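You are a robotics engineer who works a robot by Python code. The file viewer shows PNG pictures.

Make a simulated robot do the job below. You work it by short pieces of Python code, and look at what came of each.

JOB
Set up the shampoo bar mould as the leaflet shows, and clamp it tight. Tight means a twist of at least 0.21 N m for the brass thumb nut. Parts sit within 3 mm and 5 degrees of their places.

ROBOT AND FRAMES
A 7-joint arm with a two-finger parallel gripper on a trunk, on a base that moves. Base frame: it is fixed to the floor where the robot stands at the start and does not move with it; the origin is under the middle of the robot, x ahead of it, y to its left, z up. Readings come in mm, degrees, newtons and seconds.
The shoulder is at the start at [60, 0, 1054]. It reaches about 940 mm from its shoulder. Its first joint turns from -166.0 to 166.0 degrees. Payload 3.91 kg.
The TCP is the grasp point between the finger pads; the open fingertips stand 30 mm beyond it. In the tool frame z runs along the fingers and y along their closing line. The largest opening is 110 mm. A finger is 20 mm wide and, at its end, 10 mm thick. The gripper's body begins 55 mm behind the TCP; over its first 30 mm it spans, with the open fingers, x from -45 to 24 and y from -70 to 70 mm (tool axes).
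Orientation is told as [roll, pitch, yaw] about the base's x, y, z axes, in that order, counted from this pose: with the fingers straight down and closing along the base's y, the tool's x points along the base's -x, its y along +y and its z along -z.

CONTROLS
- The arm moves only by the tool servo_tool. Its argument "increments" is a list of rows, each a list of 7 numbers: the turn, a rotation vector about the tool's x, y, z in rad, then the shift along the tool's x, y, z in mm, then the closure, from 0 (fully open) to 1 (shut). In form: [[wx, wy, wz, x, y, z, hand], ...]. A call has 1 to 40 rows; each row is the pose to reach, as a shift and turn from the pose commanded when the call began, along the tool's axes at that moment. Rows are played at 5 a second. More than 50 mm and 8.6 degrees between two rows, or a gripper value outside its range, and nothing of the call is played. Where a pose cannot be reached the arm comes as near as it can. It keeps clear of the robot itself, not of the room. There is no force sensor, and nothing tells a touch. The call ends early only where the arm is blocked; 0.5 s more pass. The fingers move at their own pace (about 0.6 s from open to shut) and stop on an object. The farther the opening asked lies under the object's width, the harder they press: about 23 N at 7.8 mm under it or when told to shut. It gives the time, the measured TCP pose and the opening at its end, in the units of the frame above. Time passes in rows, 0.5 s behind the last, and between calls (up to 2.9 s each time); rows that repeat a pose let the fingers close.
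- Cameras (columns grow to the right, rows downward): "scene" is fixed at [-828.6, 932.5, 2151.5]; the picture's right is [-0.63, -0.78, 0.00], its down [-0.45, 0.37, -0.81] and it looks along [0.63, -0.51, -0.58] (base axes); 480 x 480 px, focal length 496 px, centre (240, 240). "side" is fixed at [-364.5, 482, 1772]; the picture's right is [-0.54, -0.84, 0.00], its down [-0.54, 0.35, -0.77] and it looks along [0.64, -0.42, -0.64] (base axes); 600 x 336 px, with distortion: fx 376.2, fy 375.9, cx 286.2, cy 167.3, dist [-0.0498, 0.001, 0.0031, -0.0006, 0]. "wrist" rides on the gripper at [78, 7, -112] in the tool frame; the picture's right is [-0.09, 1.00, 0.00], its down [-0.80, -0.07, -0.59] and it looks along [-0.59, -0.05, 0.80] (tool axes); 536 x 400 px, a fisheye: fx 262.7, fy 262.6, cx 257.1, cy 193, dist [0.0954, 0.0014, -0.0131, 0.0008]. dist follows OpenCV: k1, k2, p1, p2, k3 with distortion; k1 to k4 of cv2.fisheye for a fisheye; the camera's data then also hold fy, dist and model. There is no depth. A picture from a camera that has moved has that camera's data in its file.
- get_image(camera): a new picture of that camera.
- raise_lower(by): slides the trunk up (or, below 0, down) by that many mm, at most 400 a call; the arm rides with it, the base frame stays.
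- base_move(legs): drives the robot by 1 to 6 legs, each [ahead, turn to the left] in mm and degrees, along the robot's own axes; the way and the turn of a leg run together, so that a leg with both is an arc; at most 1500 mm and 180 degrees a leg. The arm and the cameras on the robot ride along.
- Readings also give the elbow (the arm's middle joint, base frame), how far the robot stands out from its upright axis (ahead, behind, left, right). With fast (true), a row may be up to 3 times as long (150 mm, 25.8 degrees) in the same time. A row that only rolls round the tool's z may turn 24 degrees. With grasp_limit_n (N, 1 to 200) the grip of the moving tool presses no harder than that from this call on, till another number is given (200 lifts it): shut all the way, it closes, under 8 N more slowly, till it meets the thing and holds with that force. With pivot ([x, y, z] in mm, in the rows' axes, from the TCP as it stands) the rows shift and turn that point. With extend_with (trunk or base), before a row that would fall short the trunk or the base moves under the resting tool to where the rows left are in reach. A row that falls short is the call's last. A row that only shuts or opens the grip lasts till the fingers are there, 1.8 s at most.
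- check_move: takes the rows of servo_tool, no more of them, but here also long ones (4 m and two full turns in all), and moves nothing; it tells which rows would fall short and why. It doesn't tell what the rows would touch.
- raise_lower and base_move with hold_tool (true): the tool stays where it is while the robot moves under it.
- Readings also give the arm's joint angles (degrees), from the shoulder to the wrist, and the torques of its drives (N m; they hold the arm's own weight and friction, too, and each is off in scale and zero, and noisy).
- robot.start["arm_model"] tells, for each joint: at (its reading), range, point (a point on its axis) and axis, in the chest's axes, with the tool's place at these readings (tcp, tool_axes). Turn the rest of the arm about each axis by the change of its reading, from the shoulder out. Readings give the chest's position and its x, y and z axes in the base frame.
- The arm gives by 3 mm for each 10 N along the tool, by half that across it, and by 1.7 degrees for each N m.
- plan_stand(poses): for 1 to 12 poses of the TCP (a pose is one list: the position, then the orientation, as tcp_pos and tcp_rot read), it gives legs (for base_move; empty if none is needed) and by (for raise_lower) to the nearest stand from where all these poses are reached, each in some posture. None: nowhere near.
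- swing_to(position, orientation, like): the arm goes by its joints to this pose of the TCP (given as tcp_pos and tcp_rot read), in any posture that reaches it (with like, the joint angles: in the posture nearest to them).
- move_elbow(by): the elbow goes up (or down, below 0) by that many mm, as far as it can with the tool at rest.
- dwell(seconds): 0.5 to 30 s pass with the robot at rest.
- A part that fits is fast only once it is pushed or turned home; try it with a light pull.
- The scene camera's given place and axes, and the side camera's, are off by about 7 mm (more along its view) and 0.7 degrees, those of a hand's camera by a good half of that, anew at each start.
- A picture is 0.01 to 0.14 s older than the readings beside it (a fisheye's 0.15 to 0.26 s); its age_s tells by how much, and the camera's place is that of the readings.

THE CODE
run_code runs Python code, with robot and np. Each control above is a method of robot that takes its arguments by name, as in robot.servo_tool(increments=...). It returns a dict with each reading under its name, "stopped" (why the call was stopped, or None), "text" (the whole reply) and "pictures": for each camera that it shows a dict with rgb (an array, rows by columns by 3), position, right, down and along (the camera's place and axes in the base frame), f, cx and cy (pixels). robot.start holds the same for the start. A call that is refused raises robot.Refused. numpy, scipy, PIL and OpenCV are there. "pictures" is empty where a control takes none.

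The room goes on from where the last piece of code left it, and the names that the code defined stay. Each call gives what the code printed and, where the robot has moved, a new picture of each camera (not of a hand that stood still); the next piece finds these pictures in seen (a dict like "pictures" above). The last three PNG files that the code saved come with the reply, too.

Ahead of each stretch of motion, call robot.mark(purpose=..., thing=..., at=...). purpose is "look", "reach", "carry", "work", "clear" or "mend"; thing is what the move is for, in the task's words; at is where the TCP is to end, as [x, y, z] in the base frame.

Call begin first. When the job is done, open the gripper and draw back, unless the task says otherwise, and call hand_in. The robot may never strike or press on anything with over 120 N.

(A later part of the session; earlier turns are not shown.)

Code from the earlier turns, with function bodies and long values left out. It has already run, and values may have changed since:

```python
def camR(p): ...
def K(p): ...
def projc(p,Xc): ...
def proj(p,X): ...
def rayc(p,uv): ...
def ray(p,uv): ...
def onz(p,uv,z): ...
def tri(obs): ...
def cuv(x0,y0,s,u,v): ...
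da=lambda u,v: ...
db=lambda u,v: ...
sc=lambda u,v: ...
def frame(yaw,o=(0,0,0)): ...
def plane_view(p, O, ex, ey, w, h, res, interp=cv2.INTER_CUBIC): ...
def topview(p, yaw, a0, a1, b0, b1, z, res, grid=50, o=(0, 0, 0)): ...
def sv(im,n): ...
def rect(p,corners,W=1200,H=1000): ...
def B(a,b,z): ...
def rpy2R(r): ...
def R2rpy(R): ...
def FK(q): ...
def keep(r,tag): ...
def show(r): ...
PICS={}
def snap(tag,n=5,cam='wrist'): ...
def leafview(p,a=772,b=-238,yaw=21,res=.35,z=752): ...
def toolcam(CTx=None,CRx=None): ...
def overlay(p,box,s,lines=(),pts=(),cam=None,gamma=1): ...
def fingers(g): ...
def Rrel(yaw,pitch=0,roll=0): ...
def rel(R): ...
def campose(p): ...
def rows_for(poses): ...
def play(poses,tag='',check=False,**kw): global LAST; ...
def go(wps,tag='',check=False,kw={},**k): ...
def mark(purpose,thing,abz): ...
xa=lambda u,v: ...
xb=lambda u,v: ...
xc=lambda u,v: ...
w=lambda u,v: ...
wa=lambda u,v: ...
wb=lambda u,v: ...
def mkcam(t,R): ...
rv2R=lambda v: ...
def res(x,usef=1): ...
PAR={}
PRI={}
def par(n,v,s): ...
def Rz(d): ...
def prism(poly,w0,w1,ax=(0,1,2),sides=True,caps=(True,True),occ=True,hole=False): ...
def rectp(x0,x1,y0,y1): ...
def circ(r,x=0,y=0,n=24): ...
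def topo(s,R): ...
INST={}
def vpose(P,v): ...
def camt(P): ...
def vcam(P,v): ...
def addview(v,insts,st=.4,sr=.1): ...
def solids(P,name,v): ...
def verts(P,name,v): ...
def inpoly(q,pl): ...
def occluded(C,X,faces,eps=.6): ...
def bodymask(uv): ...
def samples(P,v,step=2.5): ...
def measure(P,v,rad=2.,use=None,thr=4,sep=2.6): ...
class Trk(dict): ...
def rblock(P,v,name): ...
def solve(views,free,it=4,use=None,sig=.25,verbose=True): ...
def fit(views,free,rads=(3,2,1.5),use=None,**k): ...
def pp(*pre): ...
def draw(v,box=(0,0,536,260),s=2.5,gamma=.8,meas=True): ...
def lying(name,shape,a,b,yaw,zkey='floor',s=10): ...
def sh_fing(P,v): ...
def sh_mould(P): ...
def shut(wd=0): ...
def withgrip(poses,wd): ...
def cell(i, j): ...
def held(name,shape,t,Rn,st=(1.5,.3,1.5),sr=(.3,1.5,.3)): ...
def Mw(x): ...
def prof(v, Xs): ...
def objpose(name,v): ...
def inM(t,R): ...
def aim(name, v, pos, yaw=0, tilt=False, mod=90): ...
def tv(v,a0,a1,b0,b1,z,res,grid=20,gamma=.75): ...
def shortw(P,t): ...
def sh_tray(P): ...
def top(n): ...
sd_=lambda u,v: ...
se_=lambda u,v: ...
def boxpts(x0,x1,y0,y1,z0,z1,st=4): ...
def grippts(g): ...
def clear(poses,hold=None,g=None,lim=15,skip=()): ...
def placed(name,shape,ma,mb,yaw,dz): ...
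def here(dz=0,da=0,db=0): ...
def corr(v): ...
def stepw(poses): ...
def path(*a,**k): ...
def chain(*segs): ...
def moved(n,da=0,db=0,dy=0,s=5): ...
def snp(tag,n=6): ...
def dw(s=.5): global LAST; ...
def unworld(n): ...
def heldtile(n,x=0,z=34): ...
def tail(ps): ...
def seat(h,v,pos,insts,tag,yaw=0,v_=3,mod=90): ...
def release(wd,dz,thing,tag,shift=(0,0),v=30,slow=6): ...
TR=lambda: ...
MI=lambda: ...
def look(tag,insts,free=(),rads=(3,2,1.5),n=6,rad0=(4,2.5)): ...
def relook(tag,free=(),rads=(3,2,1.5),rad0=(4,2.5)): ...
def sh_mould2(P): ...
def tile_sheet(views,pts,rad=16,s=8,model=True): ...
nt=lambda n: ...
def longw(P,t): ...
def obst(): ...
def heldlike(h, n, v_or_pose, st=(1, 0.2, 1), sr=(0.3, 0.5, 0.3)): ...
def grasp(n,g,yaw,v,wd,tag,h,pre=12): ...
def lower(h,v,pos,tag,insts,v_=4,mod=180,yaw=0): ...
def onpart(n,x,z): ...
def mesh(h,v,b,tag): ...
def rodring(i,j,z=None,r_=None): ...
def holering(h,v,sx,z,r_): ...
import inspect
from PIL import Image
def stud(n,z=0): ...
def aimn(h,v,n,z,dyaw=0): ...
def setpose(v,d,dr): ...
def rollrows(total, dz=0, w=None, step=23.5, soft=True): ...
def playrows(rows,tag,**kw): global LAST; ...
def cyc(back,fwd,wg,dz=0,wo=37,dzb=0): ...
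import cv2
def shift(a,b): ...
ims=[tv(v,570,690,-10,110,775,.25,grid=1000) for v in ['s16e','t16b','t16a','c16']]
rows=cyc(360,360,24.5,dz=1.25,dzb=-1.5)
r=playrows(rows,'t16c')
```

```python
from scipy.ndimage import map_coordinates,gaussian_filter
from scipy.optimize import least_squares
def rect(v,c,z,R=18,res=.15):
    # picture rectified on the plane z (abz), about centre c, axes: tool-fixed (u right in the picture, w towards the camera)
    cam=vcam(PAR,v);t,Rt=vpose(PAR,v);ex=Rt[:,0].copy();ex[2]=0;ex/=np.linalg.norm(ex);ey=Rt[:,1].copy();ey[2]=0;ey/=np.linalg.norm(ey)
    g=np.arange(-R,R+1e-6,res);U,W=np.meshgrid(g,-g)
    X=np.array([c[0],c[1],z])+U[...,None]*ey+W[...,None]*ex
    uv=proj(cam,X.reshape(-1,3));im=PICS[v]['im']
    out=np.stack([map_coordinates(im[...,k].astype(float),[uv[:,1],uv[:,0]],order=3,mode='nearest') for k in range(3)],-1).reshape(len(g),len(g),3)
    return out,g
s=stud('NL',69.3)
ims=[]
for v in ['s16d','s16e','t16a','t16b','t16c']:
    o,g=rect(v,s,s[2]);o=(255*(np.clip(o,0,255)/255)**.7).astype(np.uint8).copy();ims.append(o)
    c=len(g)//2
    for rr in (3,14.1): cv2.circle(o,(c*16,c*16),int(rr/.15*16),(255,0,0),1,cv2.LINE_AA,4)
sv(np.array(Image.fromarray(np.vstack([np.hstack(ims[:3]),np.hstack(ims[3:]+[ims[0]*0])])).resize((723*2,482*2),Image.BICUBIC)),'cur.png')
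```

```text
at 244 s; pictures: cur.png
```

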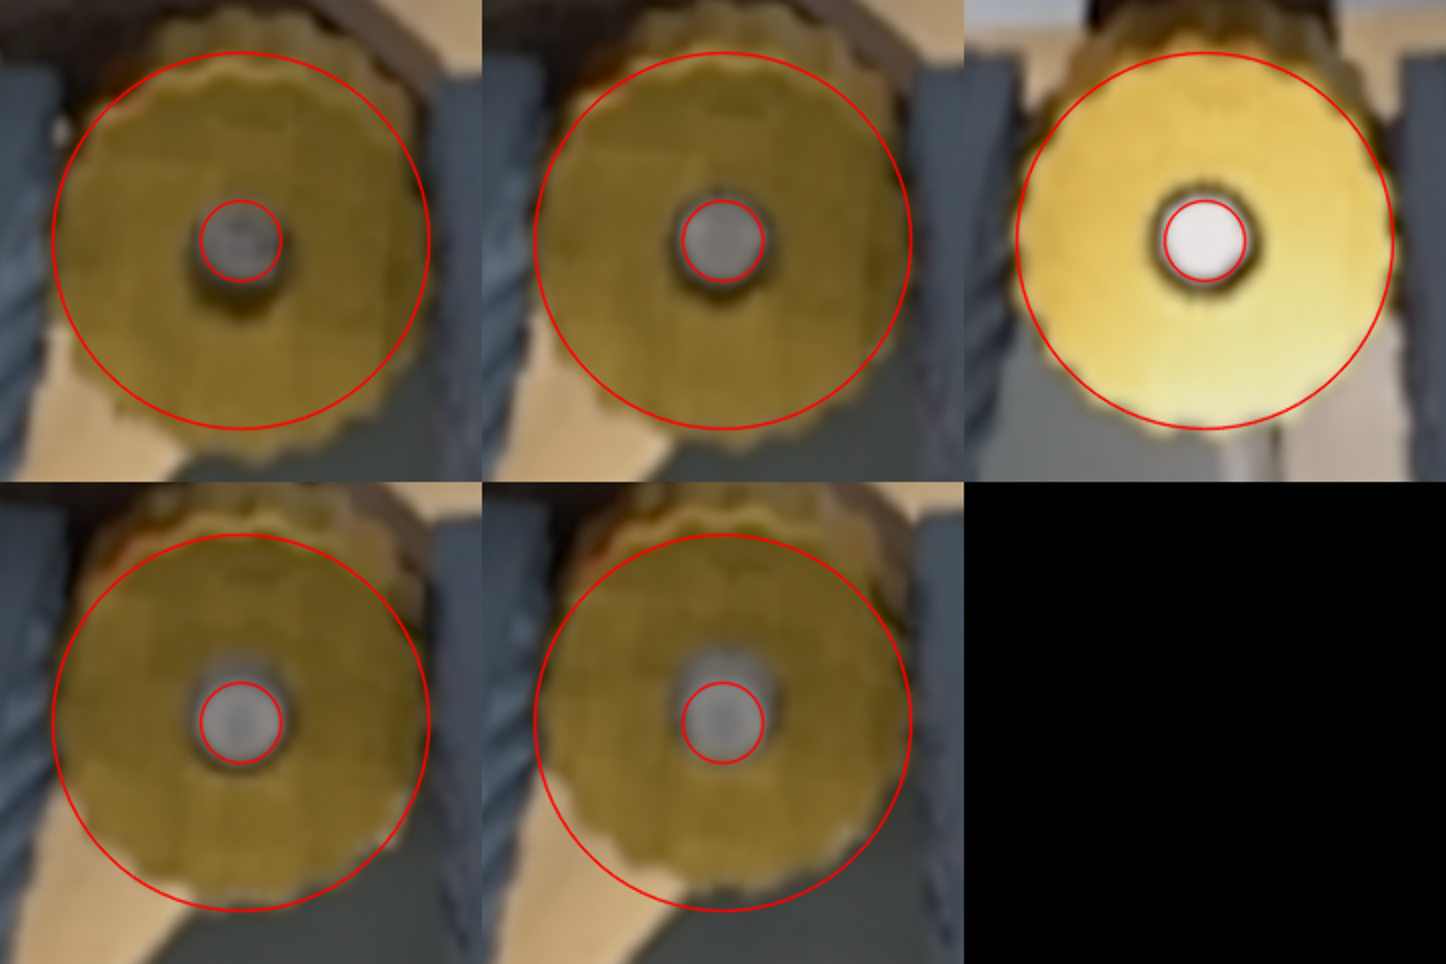

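```python
rows=cyc(330,190,26.5,dz=.6,dzb=-1.3);print(len(rows))
r=playrows(rows,'t16d');dw(.5)
p=look('t16d',['fing','hN1']+MI(),['hN1'],rad0=(4,2.5))
sv(draw('t16d'),'cur.png');sv(draw('t16d',(190,90,330,230),6,.75,False),'cur2.png')
```

```text
28
t16d t 251.1 cmd [ 561.93 -173.5   869.81] [  0.   0. -89.] meas-cmd [-0.34 -0.55 -0.41] [-0.1  0.2 -0.5] grip 29.3 
  q [1.9, 34.9, -42.3, 126.6, 43.3, 34.3, 12.4] tq [0.02, -15.54, -5.36, -4.84, -0.01, -0.56, -0.21]
dwell t 251.6 meas-cmd [-0.34 -0.55 -0.41] [-0.1  0.1 -0.5] grip 29.3 tq [0.64, -15.76, -5.37, -4.35, -0.02, -0.72, -0.24]
  pic t16d camTCP-cmd [-0.14  1.31 -0.34] [-0.1   0.35 -0.47]
t16d/L_N:21,0.14 t16d/S_L:49,0.54 t16d/fing:96,0.36 t16d/L_F:60,0.19 t16d/L_M:64,0.15 t16d/G_FM:4,0.15 t16d/G_NL:15,0.49 t16d/hN1:43,0.38 t16d/D_L:100,0.25 t16d/B_L:274,0.20 t16d/M:410,0.21 t16d/P_FL:18,0.40 t16d/Y_NM:3,0.39
  true-cmd [ 1.01 -0.71 -0.65] [-0.05 -0.01 -0.46]
   hN1 [-88.3   87.88  52.44] [  0.06   0.33 -89.08] [-0.44 -0.11 -0.16  0.34 34.6   0.  ]
at 252 s; pictures: scene, wrist, side, cur.png, cur2.png
```

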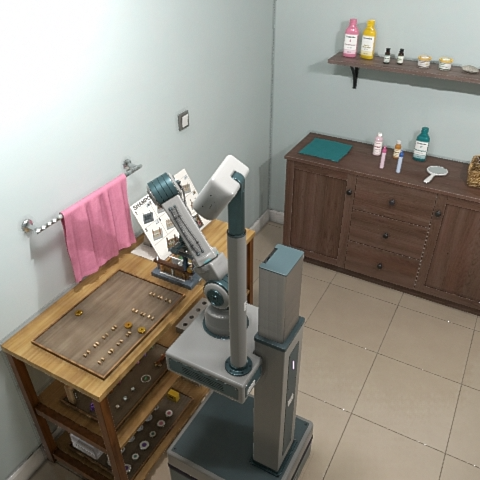

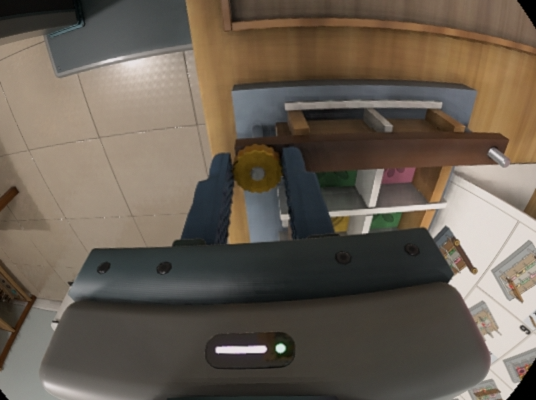

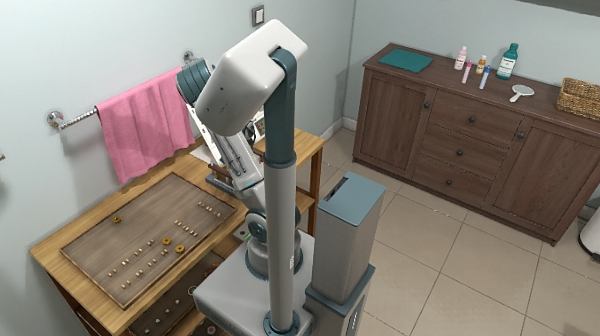

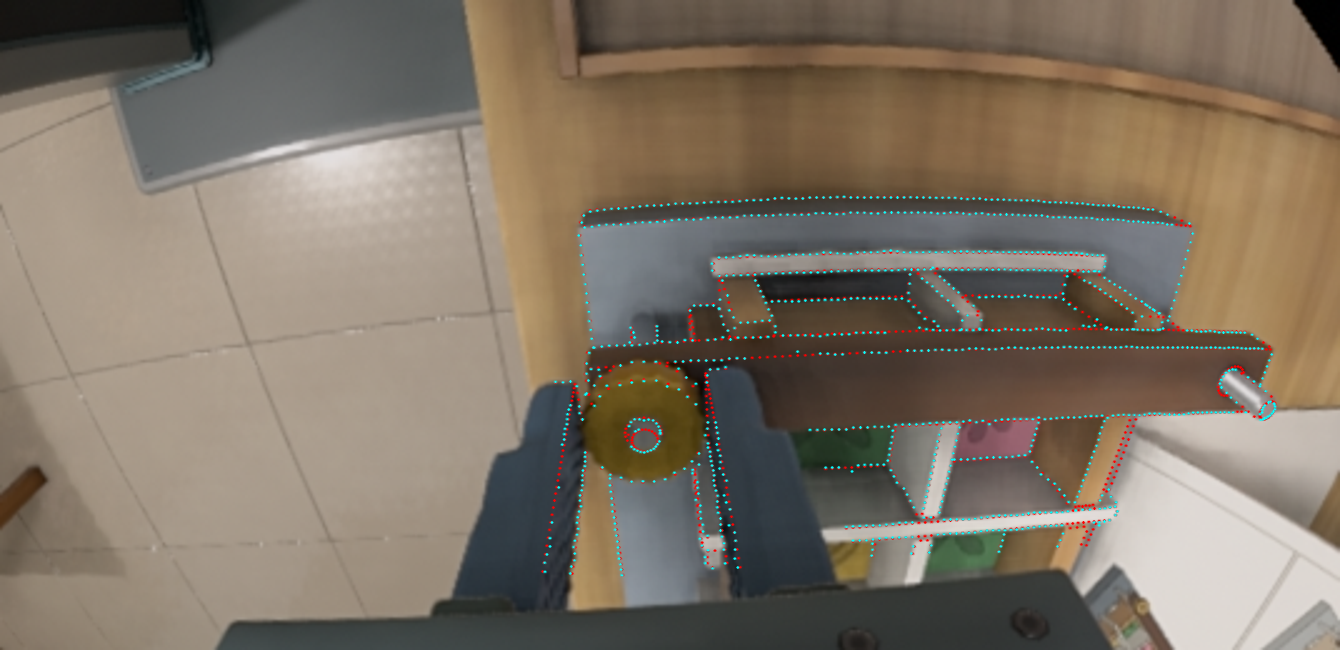

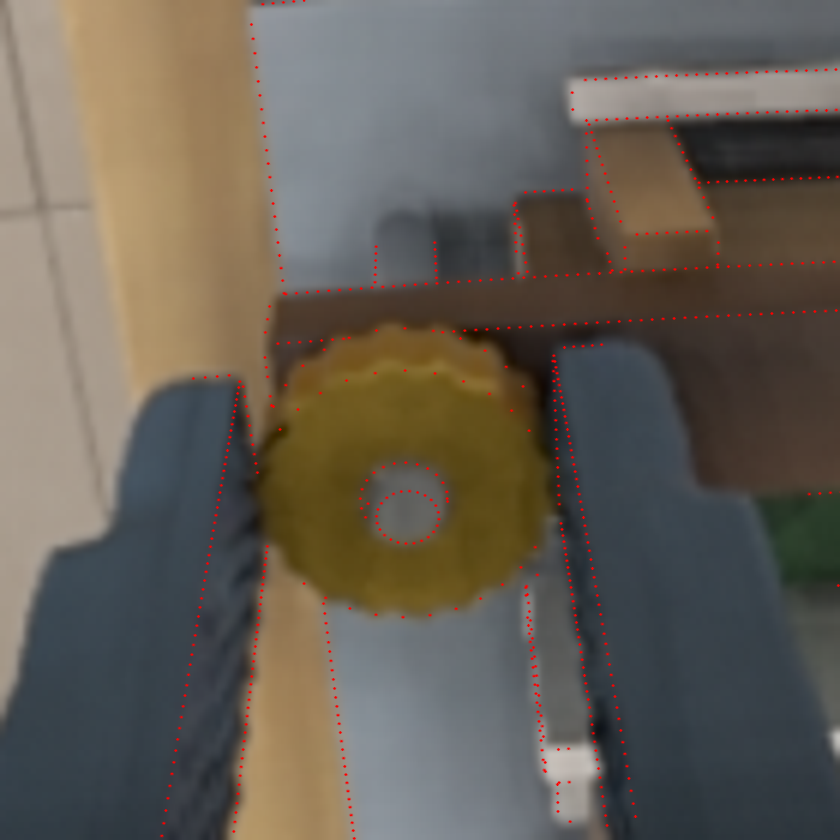

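```python
r=playrows(rollrows(70,.25),'t16e');dw(.5)
p=look('t16e',['fing','hN1']+MI(),['hN1'],rad0=(4,2.5))
sv(draw('t16e'),'cur.png');sv(draw('t16e',(190,90,330,230),6,.75,False),'cur2.png')
```

```text
t16e t 252.9 cmd [ 561.93 -173.5   869.56] [   0.    0. -159.] meas-cmd [-0.49 -0.92 -0.16] [0.  0.2 0.1] grip 29.3 
  q [-8.9, 42.8, -57.0, 126.8, 57.4, 42.7, 70.1] tq [-0.09, -14.93, -7.14, -3.46, -0.33, -0.23, -0.28]
dwell t 253.4 meas-cmd [-0.49 -0.92 -0.16] [ 0.   0.  -0.2] grip 29.3 tq [-0.54, -15.38, -6.22, -3.18, -0.09, -0.02, -0.25]
  pic t16e camTCP-cmd [ 0.52  0.91 -0.14] [ 0.03  0.23 -0.09]
t16e/P_NR:27,0.12 t16e/S_R:16,0.40 t16e/L_N:129,0.22 t16e/fing:102,0.35 t16e/L_F:11,0.28 t16e/L_M:147,0.10 t16e/G_FM:29,0.52 t16e/G_NL:62,0.57 t16e/hN1:43,0.27 t16e/D_L:129,0.16 t16e/B_L:58,0.21 t16e/M:276,0.27 t16e/B_R:192,0.15 t16e/Y_FR:29,0.09 t16e/D_R:145,0.14 t16e/P_FL:13,0.94 t16e/Y_NM:53,0.18
  true-cmd [ 1.31 -1.55 -0.27] [ 0.05  0.15 -0.15]
   hN1 [-87.63  87.47  52.49] [   0.04    0.09 -158.77] [ 0.07  0.01  0.05 -0.06 34.68  0.  ]
at 253 s; pictures: scene, wrist, side, cur.png, cur2.png
```

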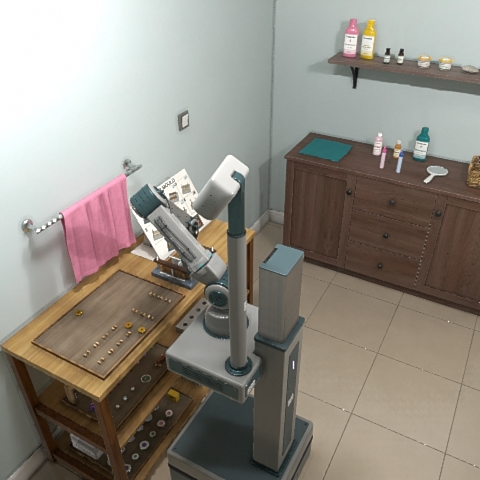

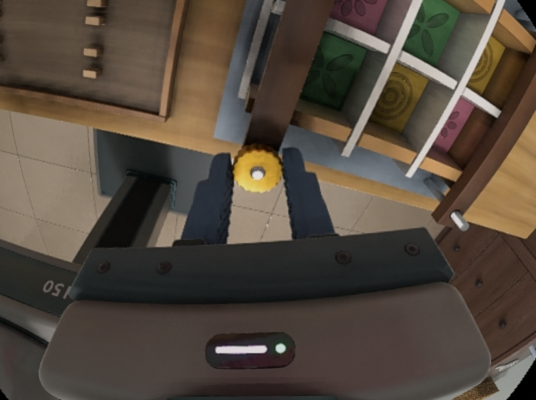

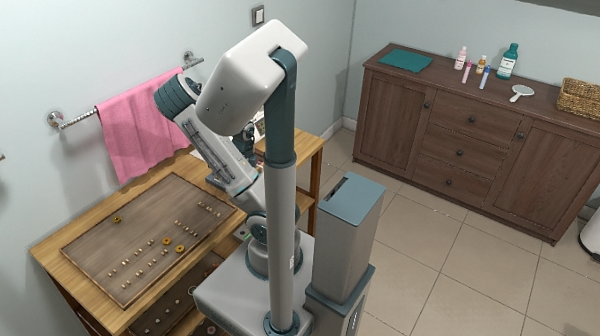

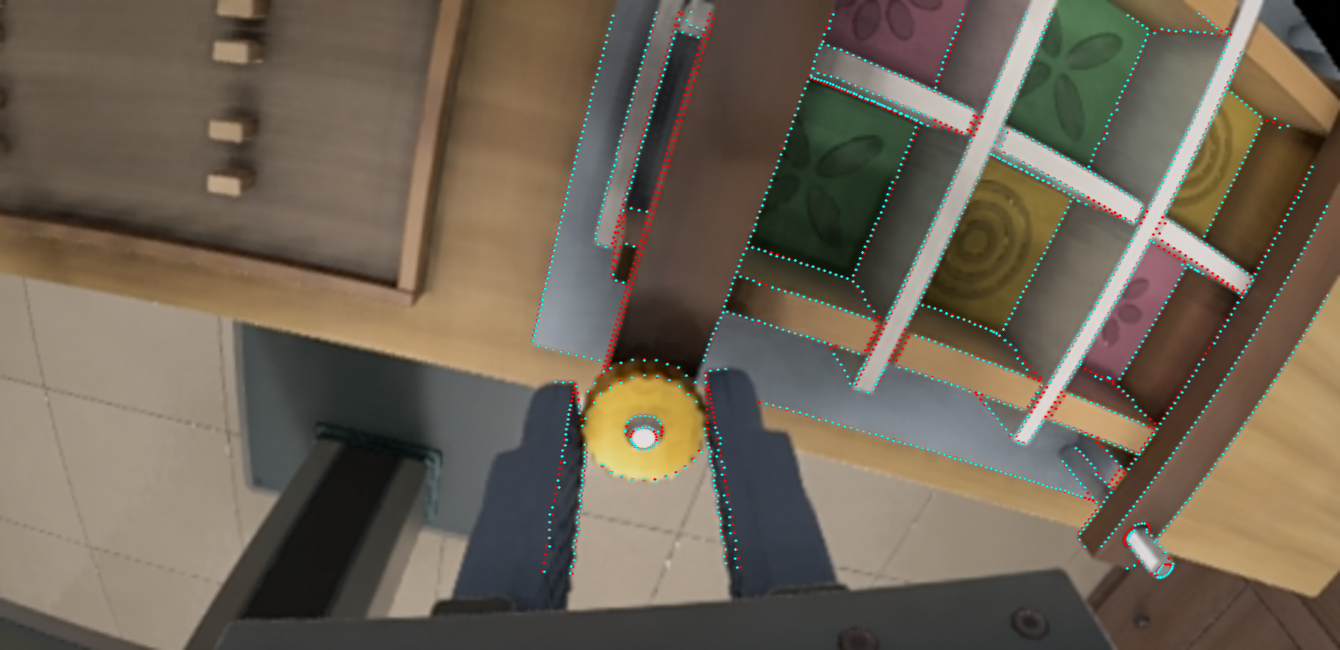

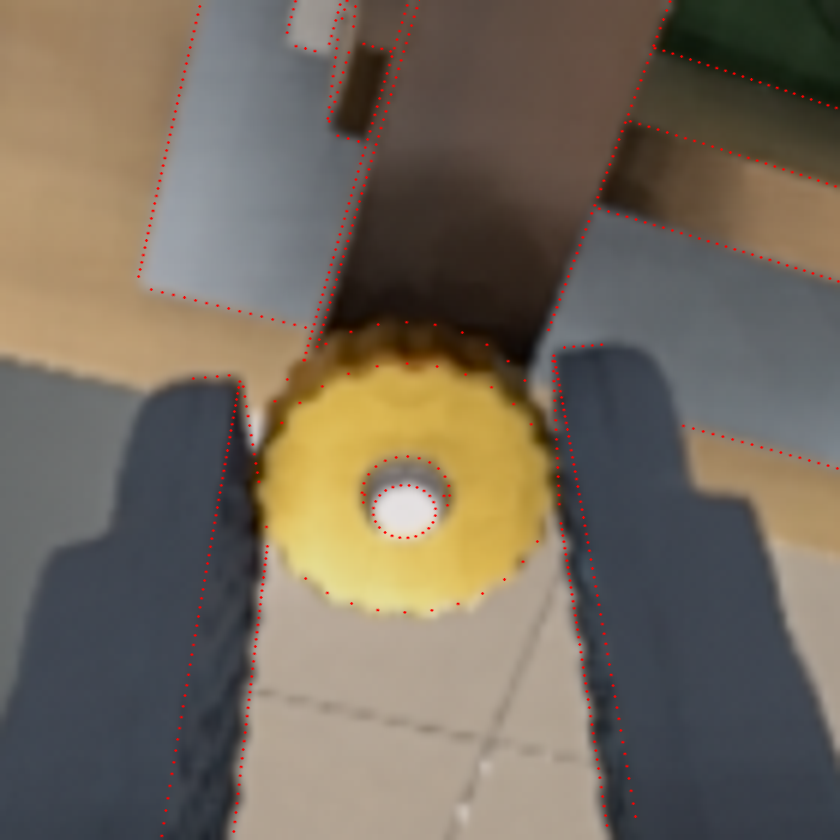

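```python
r=playrows(rollrows(70,.25),'t16f');dw(.5)
p=look('t16f',['fing','hN1']+MI(),['hN1'],rad0=(4,2.5))
sv(draw('t16f'),'cur.png')
def nutrow(vs,n,name='cur2.png'):
    s=stud(n,69.3);ims=[]
    for v in vs:
        o,g=rect(v,s,s[2]);o=(255*(np.clip(o,0,255)/255)**.7).astype(np.uint8).copy();ims.append(o);c=len(g)//2
        for rr in (3,14.1): cv2.circle(o,(c*16,c*16),int(rr/.15*16),(255,0,0),1,cv2.LINE_AA,4)
    im=np.hstack(ims);sv(np.array(Image.fromarray(im).resize((int(im.shape[1]*1.5),int(im.shape[0]*1.5)),Image.BICUBIC)),name)
nutrow(['t16c','t16d','t16e','t16f'],'NL')
```

```text
t16f t 254.7 cmd [ 561.93 -173.5   869.31] [  0.   0. 131.] meas-cmd [-0.49 -0.92  0.09] [-0.3  0.  -0.2] grip 29.3 
  q [-15.8, 52.8, -68.3, 126.7, 67.4, 53.4, 132.9] tq [-1.12, -15.19, -7.79, -2.57, 0.19, -0.09, -0.28]
dwell t 255.2 meas-cmd [-0.49 -0.92  0.09] [-0.2 -0.1 -0.2] grip 29.3 tq [-0.9, -15.48, -6.54, -2.64, -0.07, 0.07, -0.19]
  pic t16f camTCP-cmd [ 1.35 -0.24  1.15] [-0.24  0.08 -0.15]
t16f/L_N:120,0.18 t16f/S_L:11,0.45 t16f/fing:105,0.47 t16f/L_F:11,0.10 t16f/L_M:53,0.30 t16f/G_NL:81,0.44 t16f/hN1:40,0.50 t16f/D_L:66,0.19 t16f/B_L:263,0.31 t16f/M:160,0.18 t16f/P_FL:20,0.21
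  true-cmd [ 1.29 -1.94  0.09] [ 0.13  0.39 -0.03]
   hN1 [-87.55  86.76  52.72] [  0.21   0.42 131.35] [ 0.2  -0.08 -0.06  0.03 34.56  0.  ]
at 255 s; pictures: scene, wrist, side, cur.png, cur2.png
```

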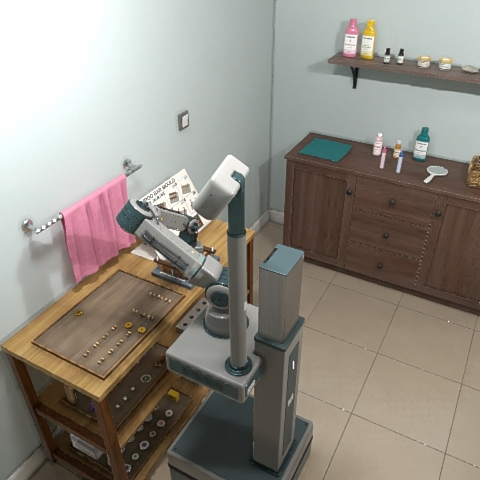

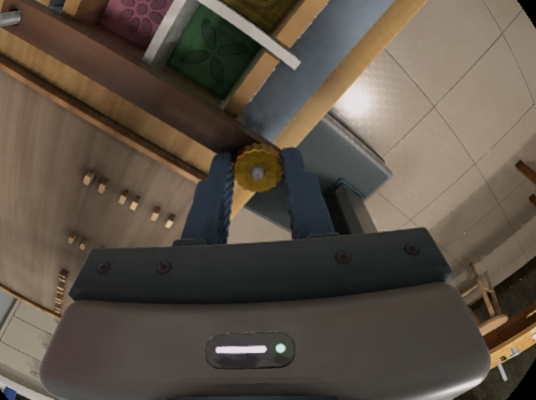

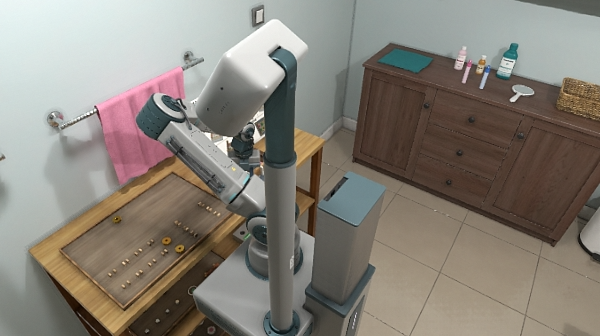

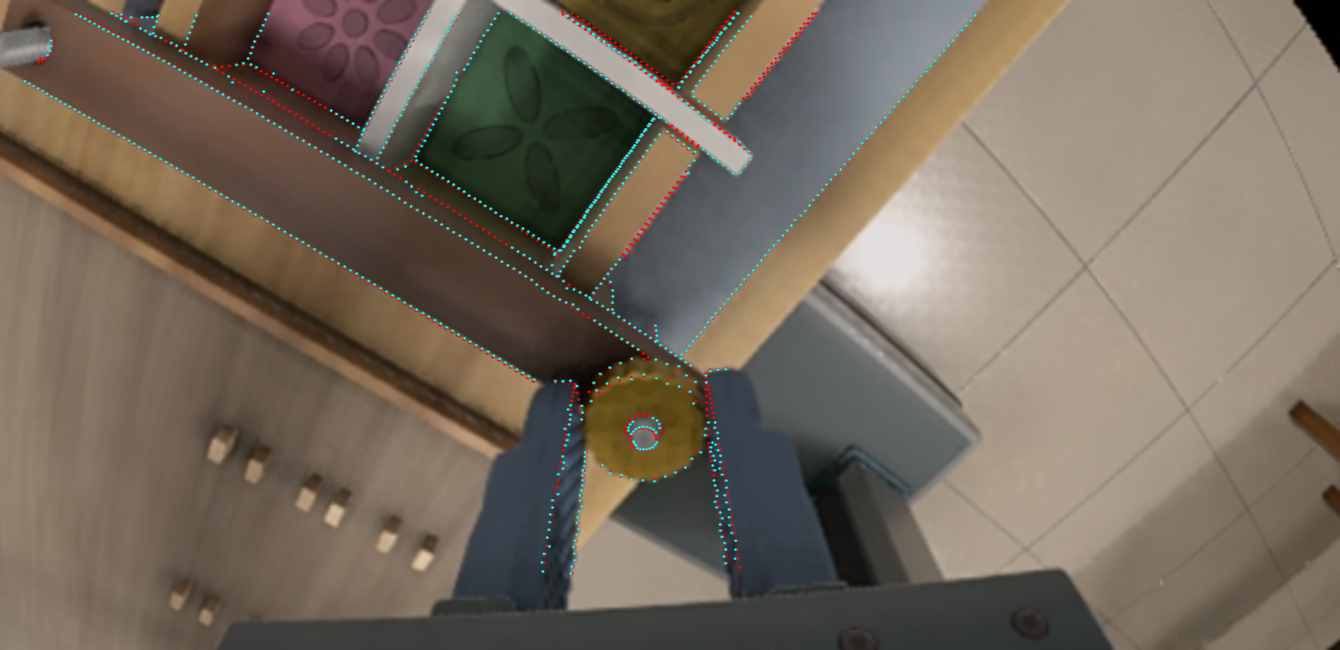

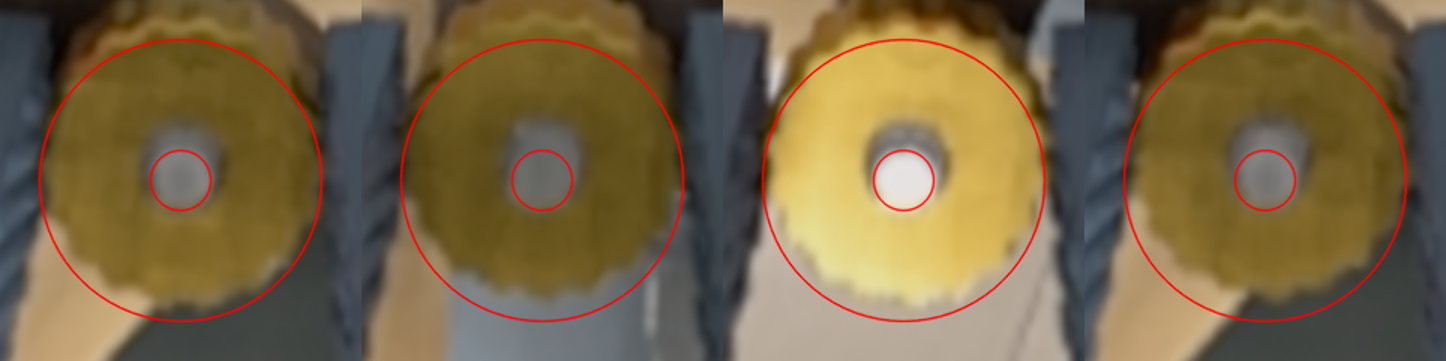

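```python
def polar(v,n,znut,rr=np.arange(11.5,17.5,.1),ph=np.arange(-180,180,1.)):
    s=stud(n,znut+14.06);cam=vcam(PAR,v);t,Rt=vpose(PAR,v);ex=Rt[:,0];ey=Rt[:,1]
    P_,R2=np.meshgrid(np.radians(ph),rr);X=s+(R2*np.sin(P_))[...,None]*ey-(R2*np.cos(P_))[...,None]*ex
    uv=proj(cam,X.reshape(-1,3));im=PICS[v]['im']
    return np.stack([map_coordinates(im[...,k].astype(float),[uv[:,1],uv[:,0]],order=3,mode='nearest') for k in range(3)],-1).reshape(len(rr),len(ph),3)
rowsim=[]
for v,z in [('s16e',57.2),('t16a',55.3),('t16b',54.1),('t16c',52.8),('t16d',52.1),('t16e',51.9),('t16f',51.6)]:
    o=polar(v,'NL',z);rowsim+= [(255*(np.clip(o,0,255)/255)**.6).astype(np.uint8),np.zeros((2,360,3),np.uint8)]
im=np.vstack(rowsim);im=np.array(Image.fromarray(im).resize((360*4,im.shape[0]*2),Image.BICUBIC))
for k in range(0,360,30): im[::6,k*4]=(255,0,0)
sv(im,'cur.png')
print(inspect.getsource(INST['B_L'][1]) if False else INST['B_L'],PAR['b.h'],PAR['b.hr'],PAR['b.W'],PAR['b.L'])
```

```text
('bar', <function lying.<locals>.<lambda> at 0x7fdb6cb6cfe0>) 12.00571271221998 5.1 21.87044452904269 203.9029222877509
at 255 s; pictures: cur.png
```

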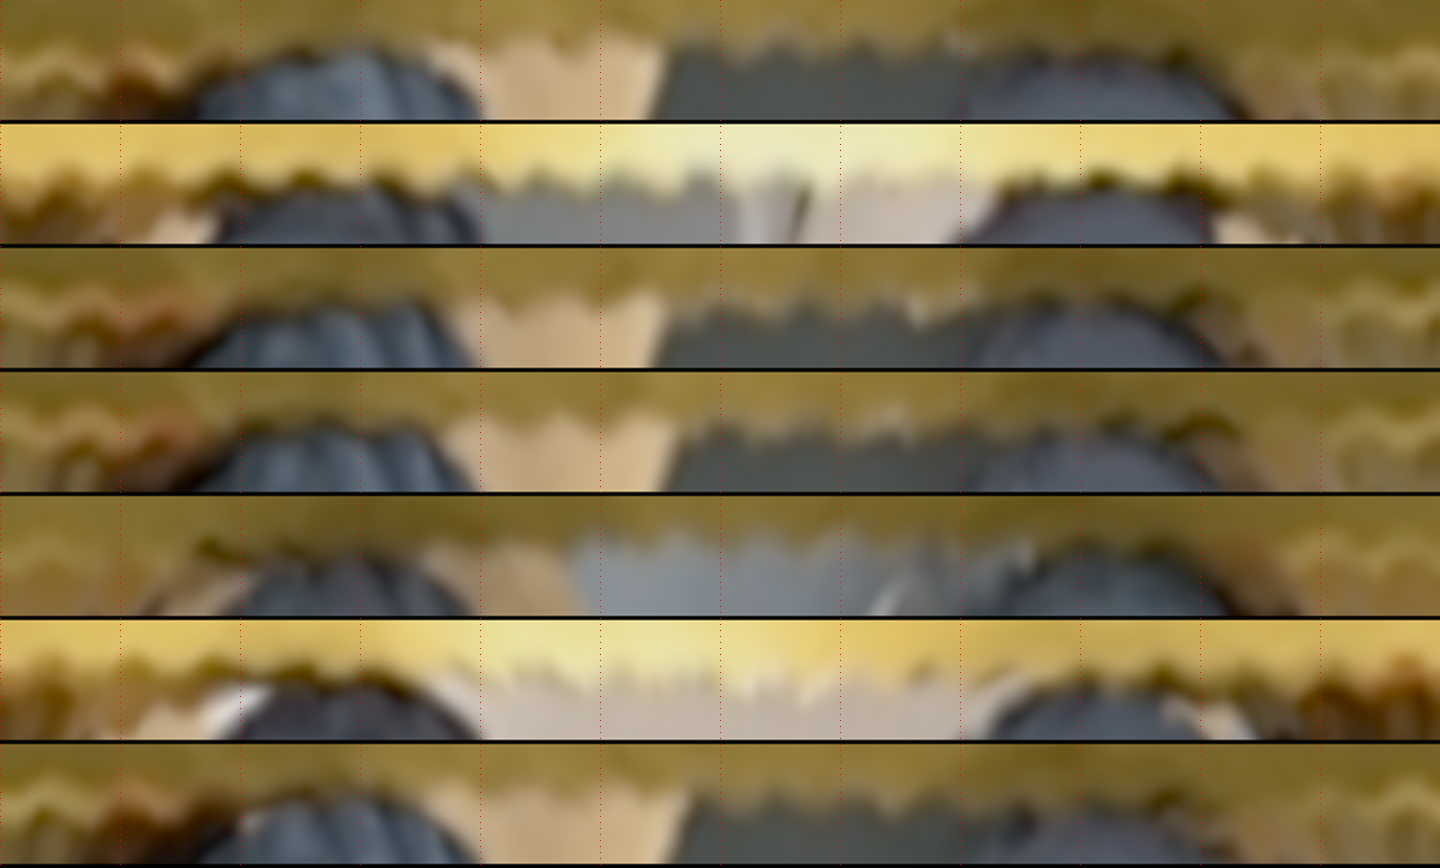

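```python
def freebar(n):
    for k,s_ in(('pit',1.5),('rol',1.)):
        if n+'.'+k not in PAR: par(n+'.'+k,0,s_)
    def pf(P,v,n=n):
        return np.array([P[n+'.a'],P[n+'.b'],P['m.z']+P[n+'.z']]),Rz(P[n+'.yaw'])@rv2R([P[n+'.rol'],P[n+'.pit'],0])
    INST[n]=('bar',pf)
print(objpose('B_L',None));freebar('B_L');freebar('B_R');print(objpose('B_L',None))
def barfit(v,n):
    old={k:PAR[k] for k in PAR if k.startswith((n+'.',v+'.'))}
    fit([v],lambda k:k.startswith((v+'.',n+'.')),rads=(3,2,1.5))
    t,R=objpose(n,None);ends=[inM(t+R@[x,0,12],R)[0] for x in(-88,88)]
    print(v,n,'near',ends[0],'far',ends[1],'rol',round(PAR[n+'.rol'],2));PAR.update(old)
for v in ['s16e','t16c','t16d','t16f']: barfit(v,'B_L')
```

```text
(array([ 651.27, -175.69,  822.26]), array([[ 1.  ,  0.01,  0.  ],
       [-0.01,  1.  ,  0.  ],
       [ 0.  ,  0.  ,  1.  ]]))
(array([ 651.27, -175.69,  822.26]), array([[ 1.  ,  0.01,  0.  ],
       [-0.01,  1.  ,  0.  ],
       [ 0.  ,  0.  ,  1.  ]]))
s16e/L_N:120,0.13 s16e/S_L:13,0.22 s16e/fing:102,0.36 s16e/L_F:10,0.11 s16e/L_M:51,0.09 s16e/G_NL:74,0.28 s16e/hN1:51,0.45 s16e/D_L:68,0.12 s16e/B_L:261,0.12 s16e/M:135,0.21 s16e/P_FL:27,0.58
s16e B_L near [-86.68  87.91  50.82] far [89.32 87.85 51.74] rol -0.59
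t16c/L_N:119,0.18 t16c/S_L:12,0.38 t16c/fing:101,0.42 t16c/L_F:10,0.17 t16c/L_M:53,0.28 t16c/G_NL:80,0.31 t16c/hN1:31,0.74 t16c/D_L:65,0.24 t16c/B_L:250,0.11 t16c/M:158,0.20 t16c/P_FL:22,0.19
t16c B_L near [-86.48  87.98  50.55] far [89.51 88.13 51.2 ] rol -0.62
t16d/L_N:22,0.12 t16d/S_L:50,0.56 t16d/fing:96,0.36 t16d/L_F:60,0.20 t16d/L_M:65,0.15 t16d/G_FM:4,0.19 t16d/G_NL:15,0.51 t16d/hN1:39,0.75 t16d/D_L:101,0.25 t16d/B_L:276,0.19 t16d/M:412,0.21 t16d/P_FL:18,0.37 t16d/Y_NM:3,0.32
t16d B_L near [-87.38  87.45  51.78] far [88.62 87.29 51.99] rol -0.13
t16f/L_N:120,0.19 t16f/S_L:12,0.53 t16f/fing:105,0.47 t16f/L_F:11,0.16 t16f/L_M:53,0.32 t16f/G_NL:81,0.45 t16f/hN1:38,0.48 t16f/D_L:66,0.16 t16f/B_L:246,0.11 t16f/M:159,0.20 t16f/P_FL:20,0.22
t16f B_L near [-86.41  87.84  50.46] far [89.59 88.04 51.23] rol -0.7
at 255 s; pictures: none, as the robot has not moved
```

```python
rows=cyc(330,190,26.5,dz=.6,dzb=-.6);print(len(rows))
r=playrows(rows,'t16g');dw(.5)
p=look('t16g',['fing','hN1']+MI(),['hN1'],rad0=(4,2.5))
sv(draw('t16g'),'cur.png');nutrow(['t16d','t16f','t16g'],'NL');barfit('t16g','B_L')
def polrow(vz,n,name='cur3.png'):
    rowsim=[]
    for v,z in vz:
        o=polar(v,n,z);rowsim+= [(255*(np.clip(o,0,255)/255)**.6).astype(np.uint8),np.zeros((2,360,3),np.uint8)]
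    im=np.vstack(rowsim);im=np.array(Image.fromarray(im).resize((360*4,im.shape[0]*2),Image.BICUBIC))
    for k in range(0,360,20): im[::6,k*4]=(255,0,0)
    sv(im,name)
polrow([('t16d',52.1),('t16f',51.6),('t16g',51.2)],'NL')
```

```text
28
t16g t 261.8 cmd [ 561.93 -173.5   869.31] [  0.   0. -89.] meas-cmd [-0.54 -0.79 -0.21] [ 0.3 -0.2 -0.2] grip 29.9 
  q [1.3, 35.1, -43.0, 126.9, 44.9, 33.9, 10.7] tq [-0.76, -15.54, -4.13, -3.81, 0.28, 0.02, -0.24]
dwell t 262.3 meas-cmd [-0.63 -0.75 -0.21] [ 0.3 -0.2 -0.2] grip 29.9 tq [-1.23, -15.92, -4.19, -3.85, 0.0, 0.11, -0.31]
  pic t16g camTCP-cmd [ 0.23 -0.42 -0.41] [ 0.32 -0.08 -0.01]
t16g/L_N:21,0.32 t16g/S_L:51,0.25 t16g/fing:98,0.51 t16g/L_F:59,0.21 t16g/L_M:63,0.12 t16g/G_FM:4,0.12 t16g/G_NL:14,0.53 t16g/hN1:46,0.46 t16g/D_L:96,0.21 t16g/B_L:117,0.81 t16g/M:416,0.19 t16g/P_FL:16,0.39 t16g/Y_NM:4,0.31
  true-cmd [ 0.93 -0.65 -0.58] [ 0.36 -0.38 -0.24]
   hN1 [-88.22  88.14  51.31] [  0.47   0.03 -88.86] [-0.02 -0.11 -0.26  0.41 35.3   0.  ]
t16g/L_N:21,0.36 t16g/S_L:51,0.24 t16g/fing:98,0.51 t16g/L_F:59,0.22 t16g/L_M:64,0.13 t16g/G_FM:4,0.12 t16g/G_NL:14,0.53 t16g/hN1:45,0.44 t16g/D_L:95,0.20 t16g/B_L:121,0.59 t16g/M:418,0.18 t16g/P_FL:16,0.40 t16g/Y_NM:4,0.31
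t16g B_L near [-87.84  86.96  52.12] far [88.16 87.55 52.13] rol 0.38
at 262 s; pictures: scene, wrist, side, cur.png, cur2.png, cur3.png
```

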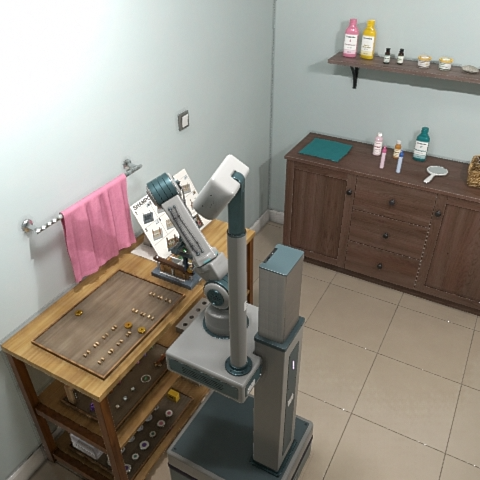

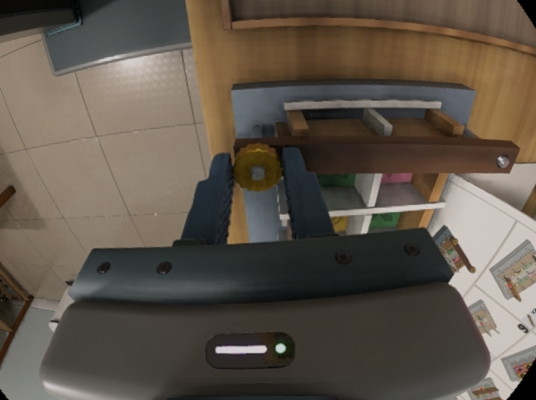

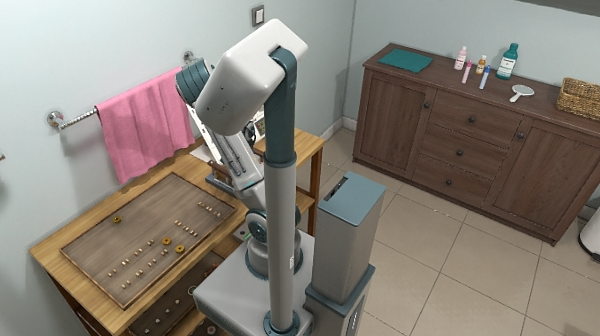

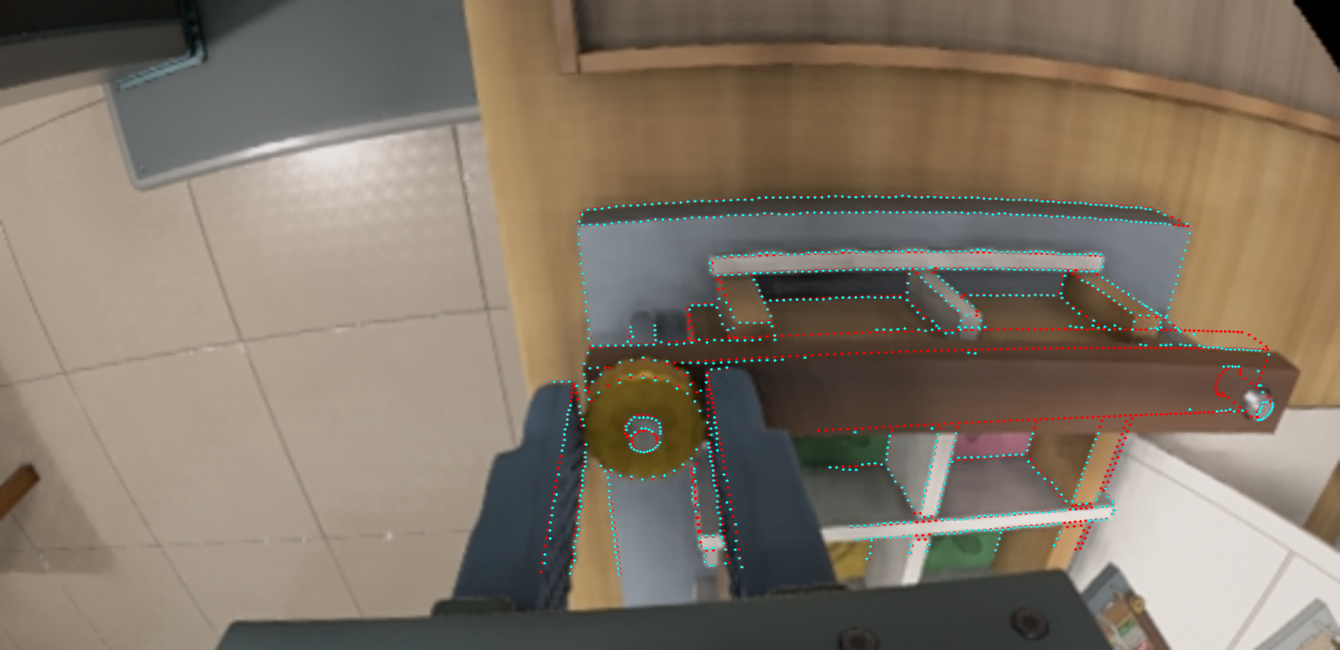

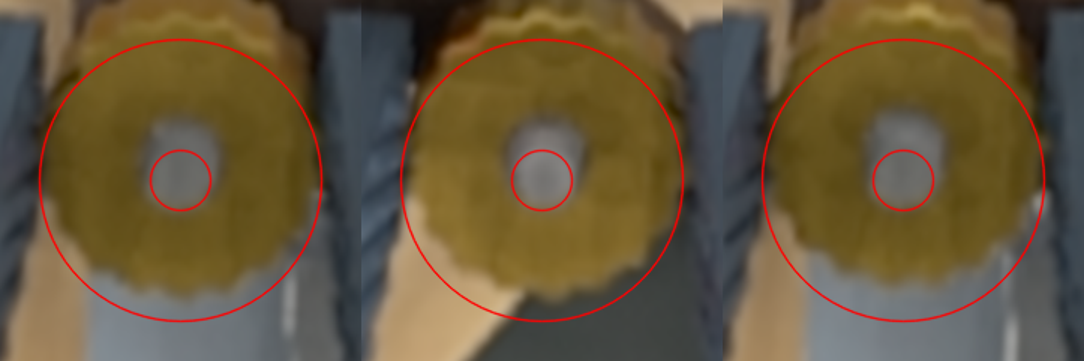

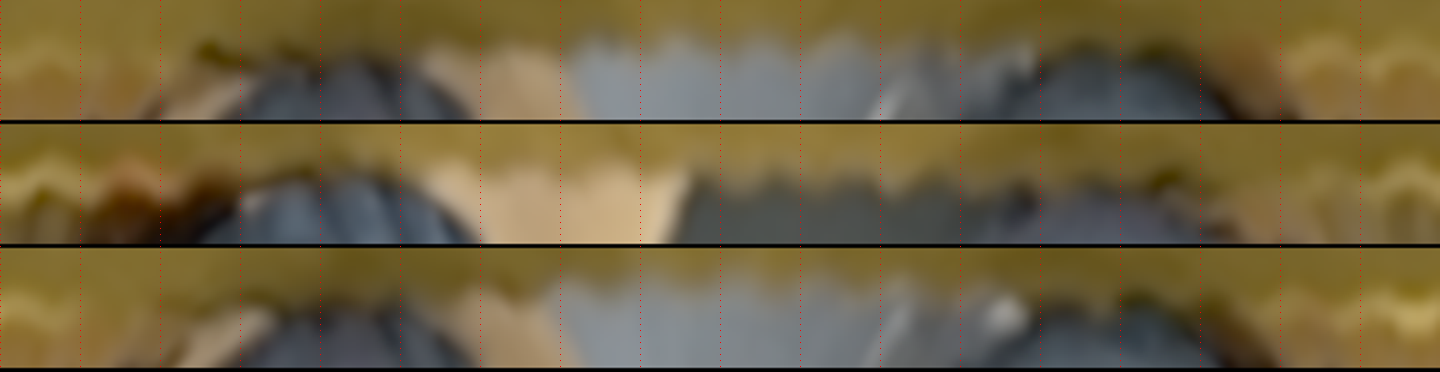

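```python
print(PAR['s.L'],PAR['S_L.a'],PAR['S_L.b'],inM(*objpose('S_L',None)))
BL0={k:PAR[k] for k in PAR if k.startswith('B_L.')};PRI0={k:PRI[k] for k in BL0}
for pit in(-4,-4.6):
    par('B_L.pit',pit,3);par('B_L.z',40.1+74*np.sin(np.radians(-pit)),5)
    barfit('t16g','B_L')
fit(['t16g'],lambda k:k.startswith(('t16g.','B_L.')),rads=(3,2,1.5));print({k:round(PAR[k],2) for k in BL0})
sv(draw('t16g',(200,80,536,240),4),'cur.png')
PAR.update(BL0);PRI.update(PRI0)
```

```text
147.91918972207048 651.5744619025126 -175.5119455200881 (array([ 0.53, 87.62, -0.1 ]), array([0.  , 0.  , 0.05]))
t16g/L_N:21,0.36 t16g/S_L:53,0.24 t16g/fing:97,0.51 t16g/L_F:63,0.23 t16g/L_M:66,0.13 t16g/G_FM:4,0.13 t16g/G_NL:14,0.53 t16g/hN1:45,0.44 t16g/D_L:95,0.20 t16g/B_L:284,0.22 t16g/M:417,0.18 t16g/P_FL:16,0.40 t16g/Y_NM:4,0.30
t16g B_L near [-88.4   86.04  49.2 ] far [86.84 88.1  65.43] rol 0.28
t16g/L_N:21,0.36 t16g/S_L:53,0.24 t16g/fing:97,0.51 t16g/L_F:63,0.23 t16g/L_M:66,0.13 t16g/G_FM:4,0.13 t16g/G_NL:14,0.53 t16g/hN1:45,0.44 t16g/D_L:95,0.20 t16g/B_L:285,0.21 t16g/M:417,0.18 t16g/P_FL:16,0.40 t16g/Y_NM:4,0.30
t16g B_L near [-88.4   86.03  49.18] far [86.83 88.1  65.43] rol 0.28
t16g/L_N:21,0.36 t16g/S_L:53,0.24 t16g/fing:97,0.51 t16g/L_F:63,0.23 t16g/L_M:66,0.13 t16g/G_FM:4,0.13 t16g/G_NL:14,0.53 t16g/hN1:45,0.44 t16g/D_L:95,0.20 t16g/B_L:285,0.21 t16g/M:417,0.18 t16g/P_FL:16,0.40 t16g/Y_NM:4,0.30
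{'B_L.a': np.float64(651.37), 'B_L.b': np.float64(-175.99), 'B_L.yaw': np.float64(0.31), 'B_L.z': np.float64(45.35), 'B_L.pit': np.float64(-5.3), 'B_L.rol': np.float64(0.28)}
at 262 s; pictures: cur.png
```

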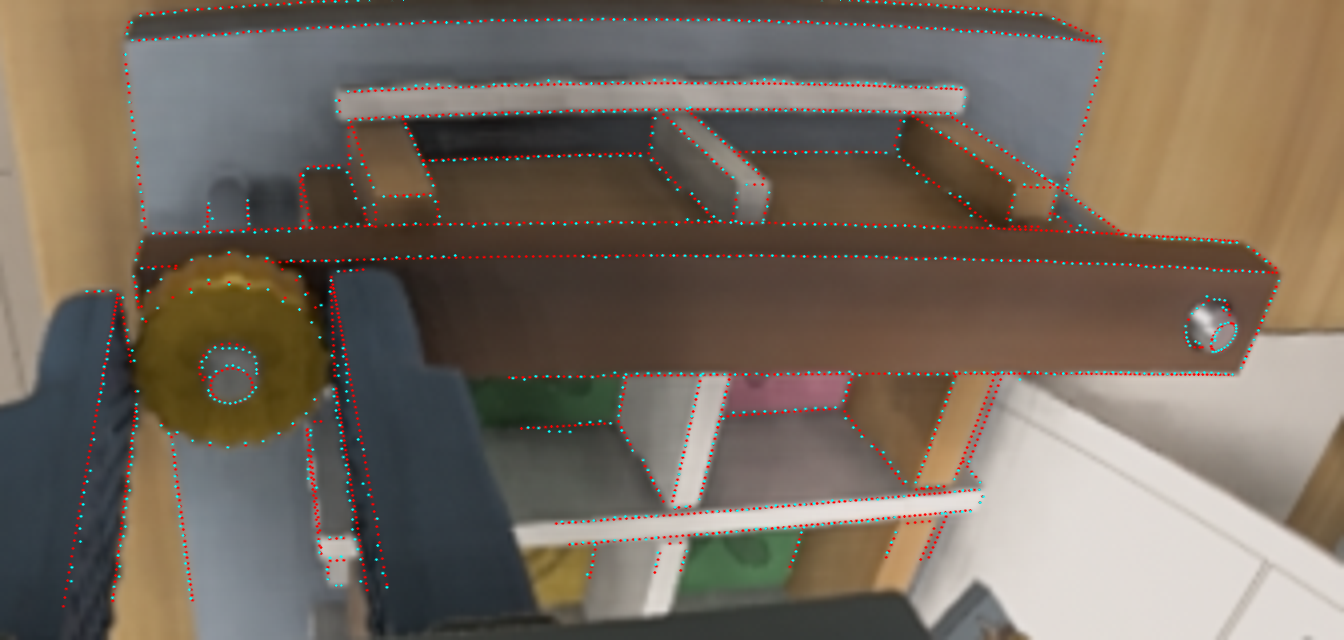

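```python
mark('mend','thumb nut',here(.6))
r=playrows(rollrows(-190,-.65),'t16h');dw(.5)
p=look('t16h',['fing','hN1']+MI(),['hN1'],rad0=(4,2.5))
sv(draw('t16h'),'cur.png');nutrow(['t16f','t16g','t16h'],'NL');barfit('t16h','B_L')
```

```text
t16h t 264.6 cmd [ 561.93 -173.5   869.96] [  0.   0. 101.] meas-cmd [-0.78  0.49  0.74] [0.2 0.  0.2] grip 29.9 
  q [40.7, 27.5, 4.0, 126.6, -4.5, 26.2, -134.7] tq [-0.96, -15.63, -0.48, -4.21, 0.08, 0.15, -0.22]
dwell t 265.1 meas-cmd [-0.78  0.49  0.74] [0.3 0.  0.1] grip 29.9 tq [-1.48, -15.79, -1.25, -4.31, -0.03, 0.1, -0.21]
  pic t16h camTCP-cmd [ 1.89 -0.03 -0.38] [0.17 0.17 0.14]
t16h/L_N:101,0.24 t16h/S_L:16,0.36 t16h/fing:110,0.41 t16h/L_F:85,0.10 t16h/L_M:90,0.16 t16h/G_FM:29,0.10 t16h/G_NL:41,0.35 t16h/hN1:45,0.51 t16h/D_L:190,0.11 t16h/B_L:279,0.38 t16h/M:208,0.18 t16h/P_FL:28,0.29 t16h/Y_NM:30,0.38
  true-cmd [ 1.24 -2.13 -0.46] [0.14 0.23 0.24]
   hN1 [-87.9   86.69  52.7 ] [  0.11   0.67 101.62] [ 0.08  0.03 -0.01  0.44 34.68 -0.  ]
t16h/L_N:102,0.28 t16h/S_L:16,0.34 t16h/fing:110,0.41 t16h/L_F:87,0.09 t16h/L_M:90,0.16 t16h/G_FM:29,0.11 t16h/G_NL:41,0.33 t16h/hN1:42,0.49 t16h/D_L:190,0.11 t16h/B_L:270,0.21 t16h/M:206,0.19 t16h/P_FL:28,0.32 t16h/Y_NM:29,0.36
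t16h B_L near [-87.17  87.74  51.43] far [88.83 87.1  51.65] rol -0.43
at 265 s; pictures: scene, wrist, side, cur.png, cur2.png
```

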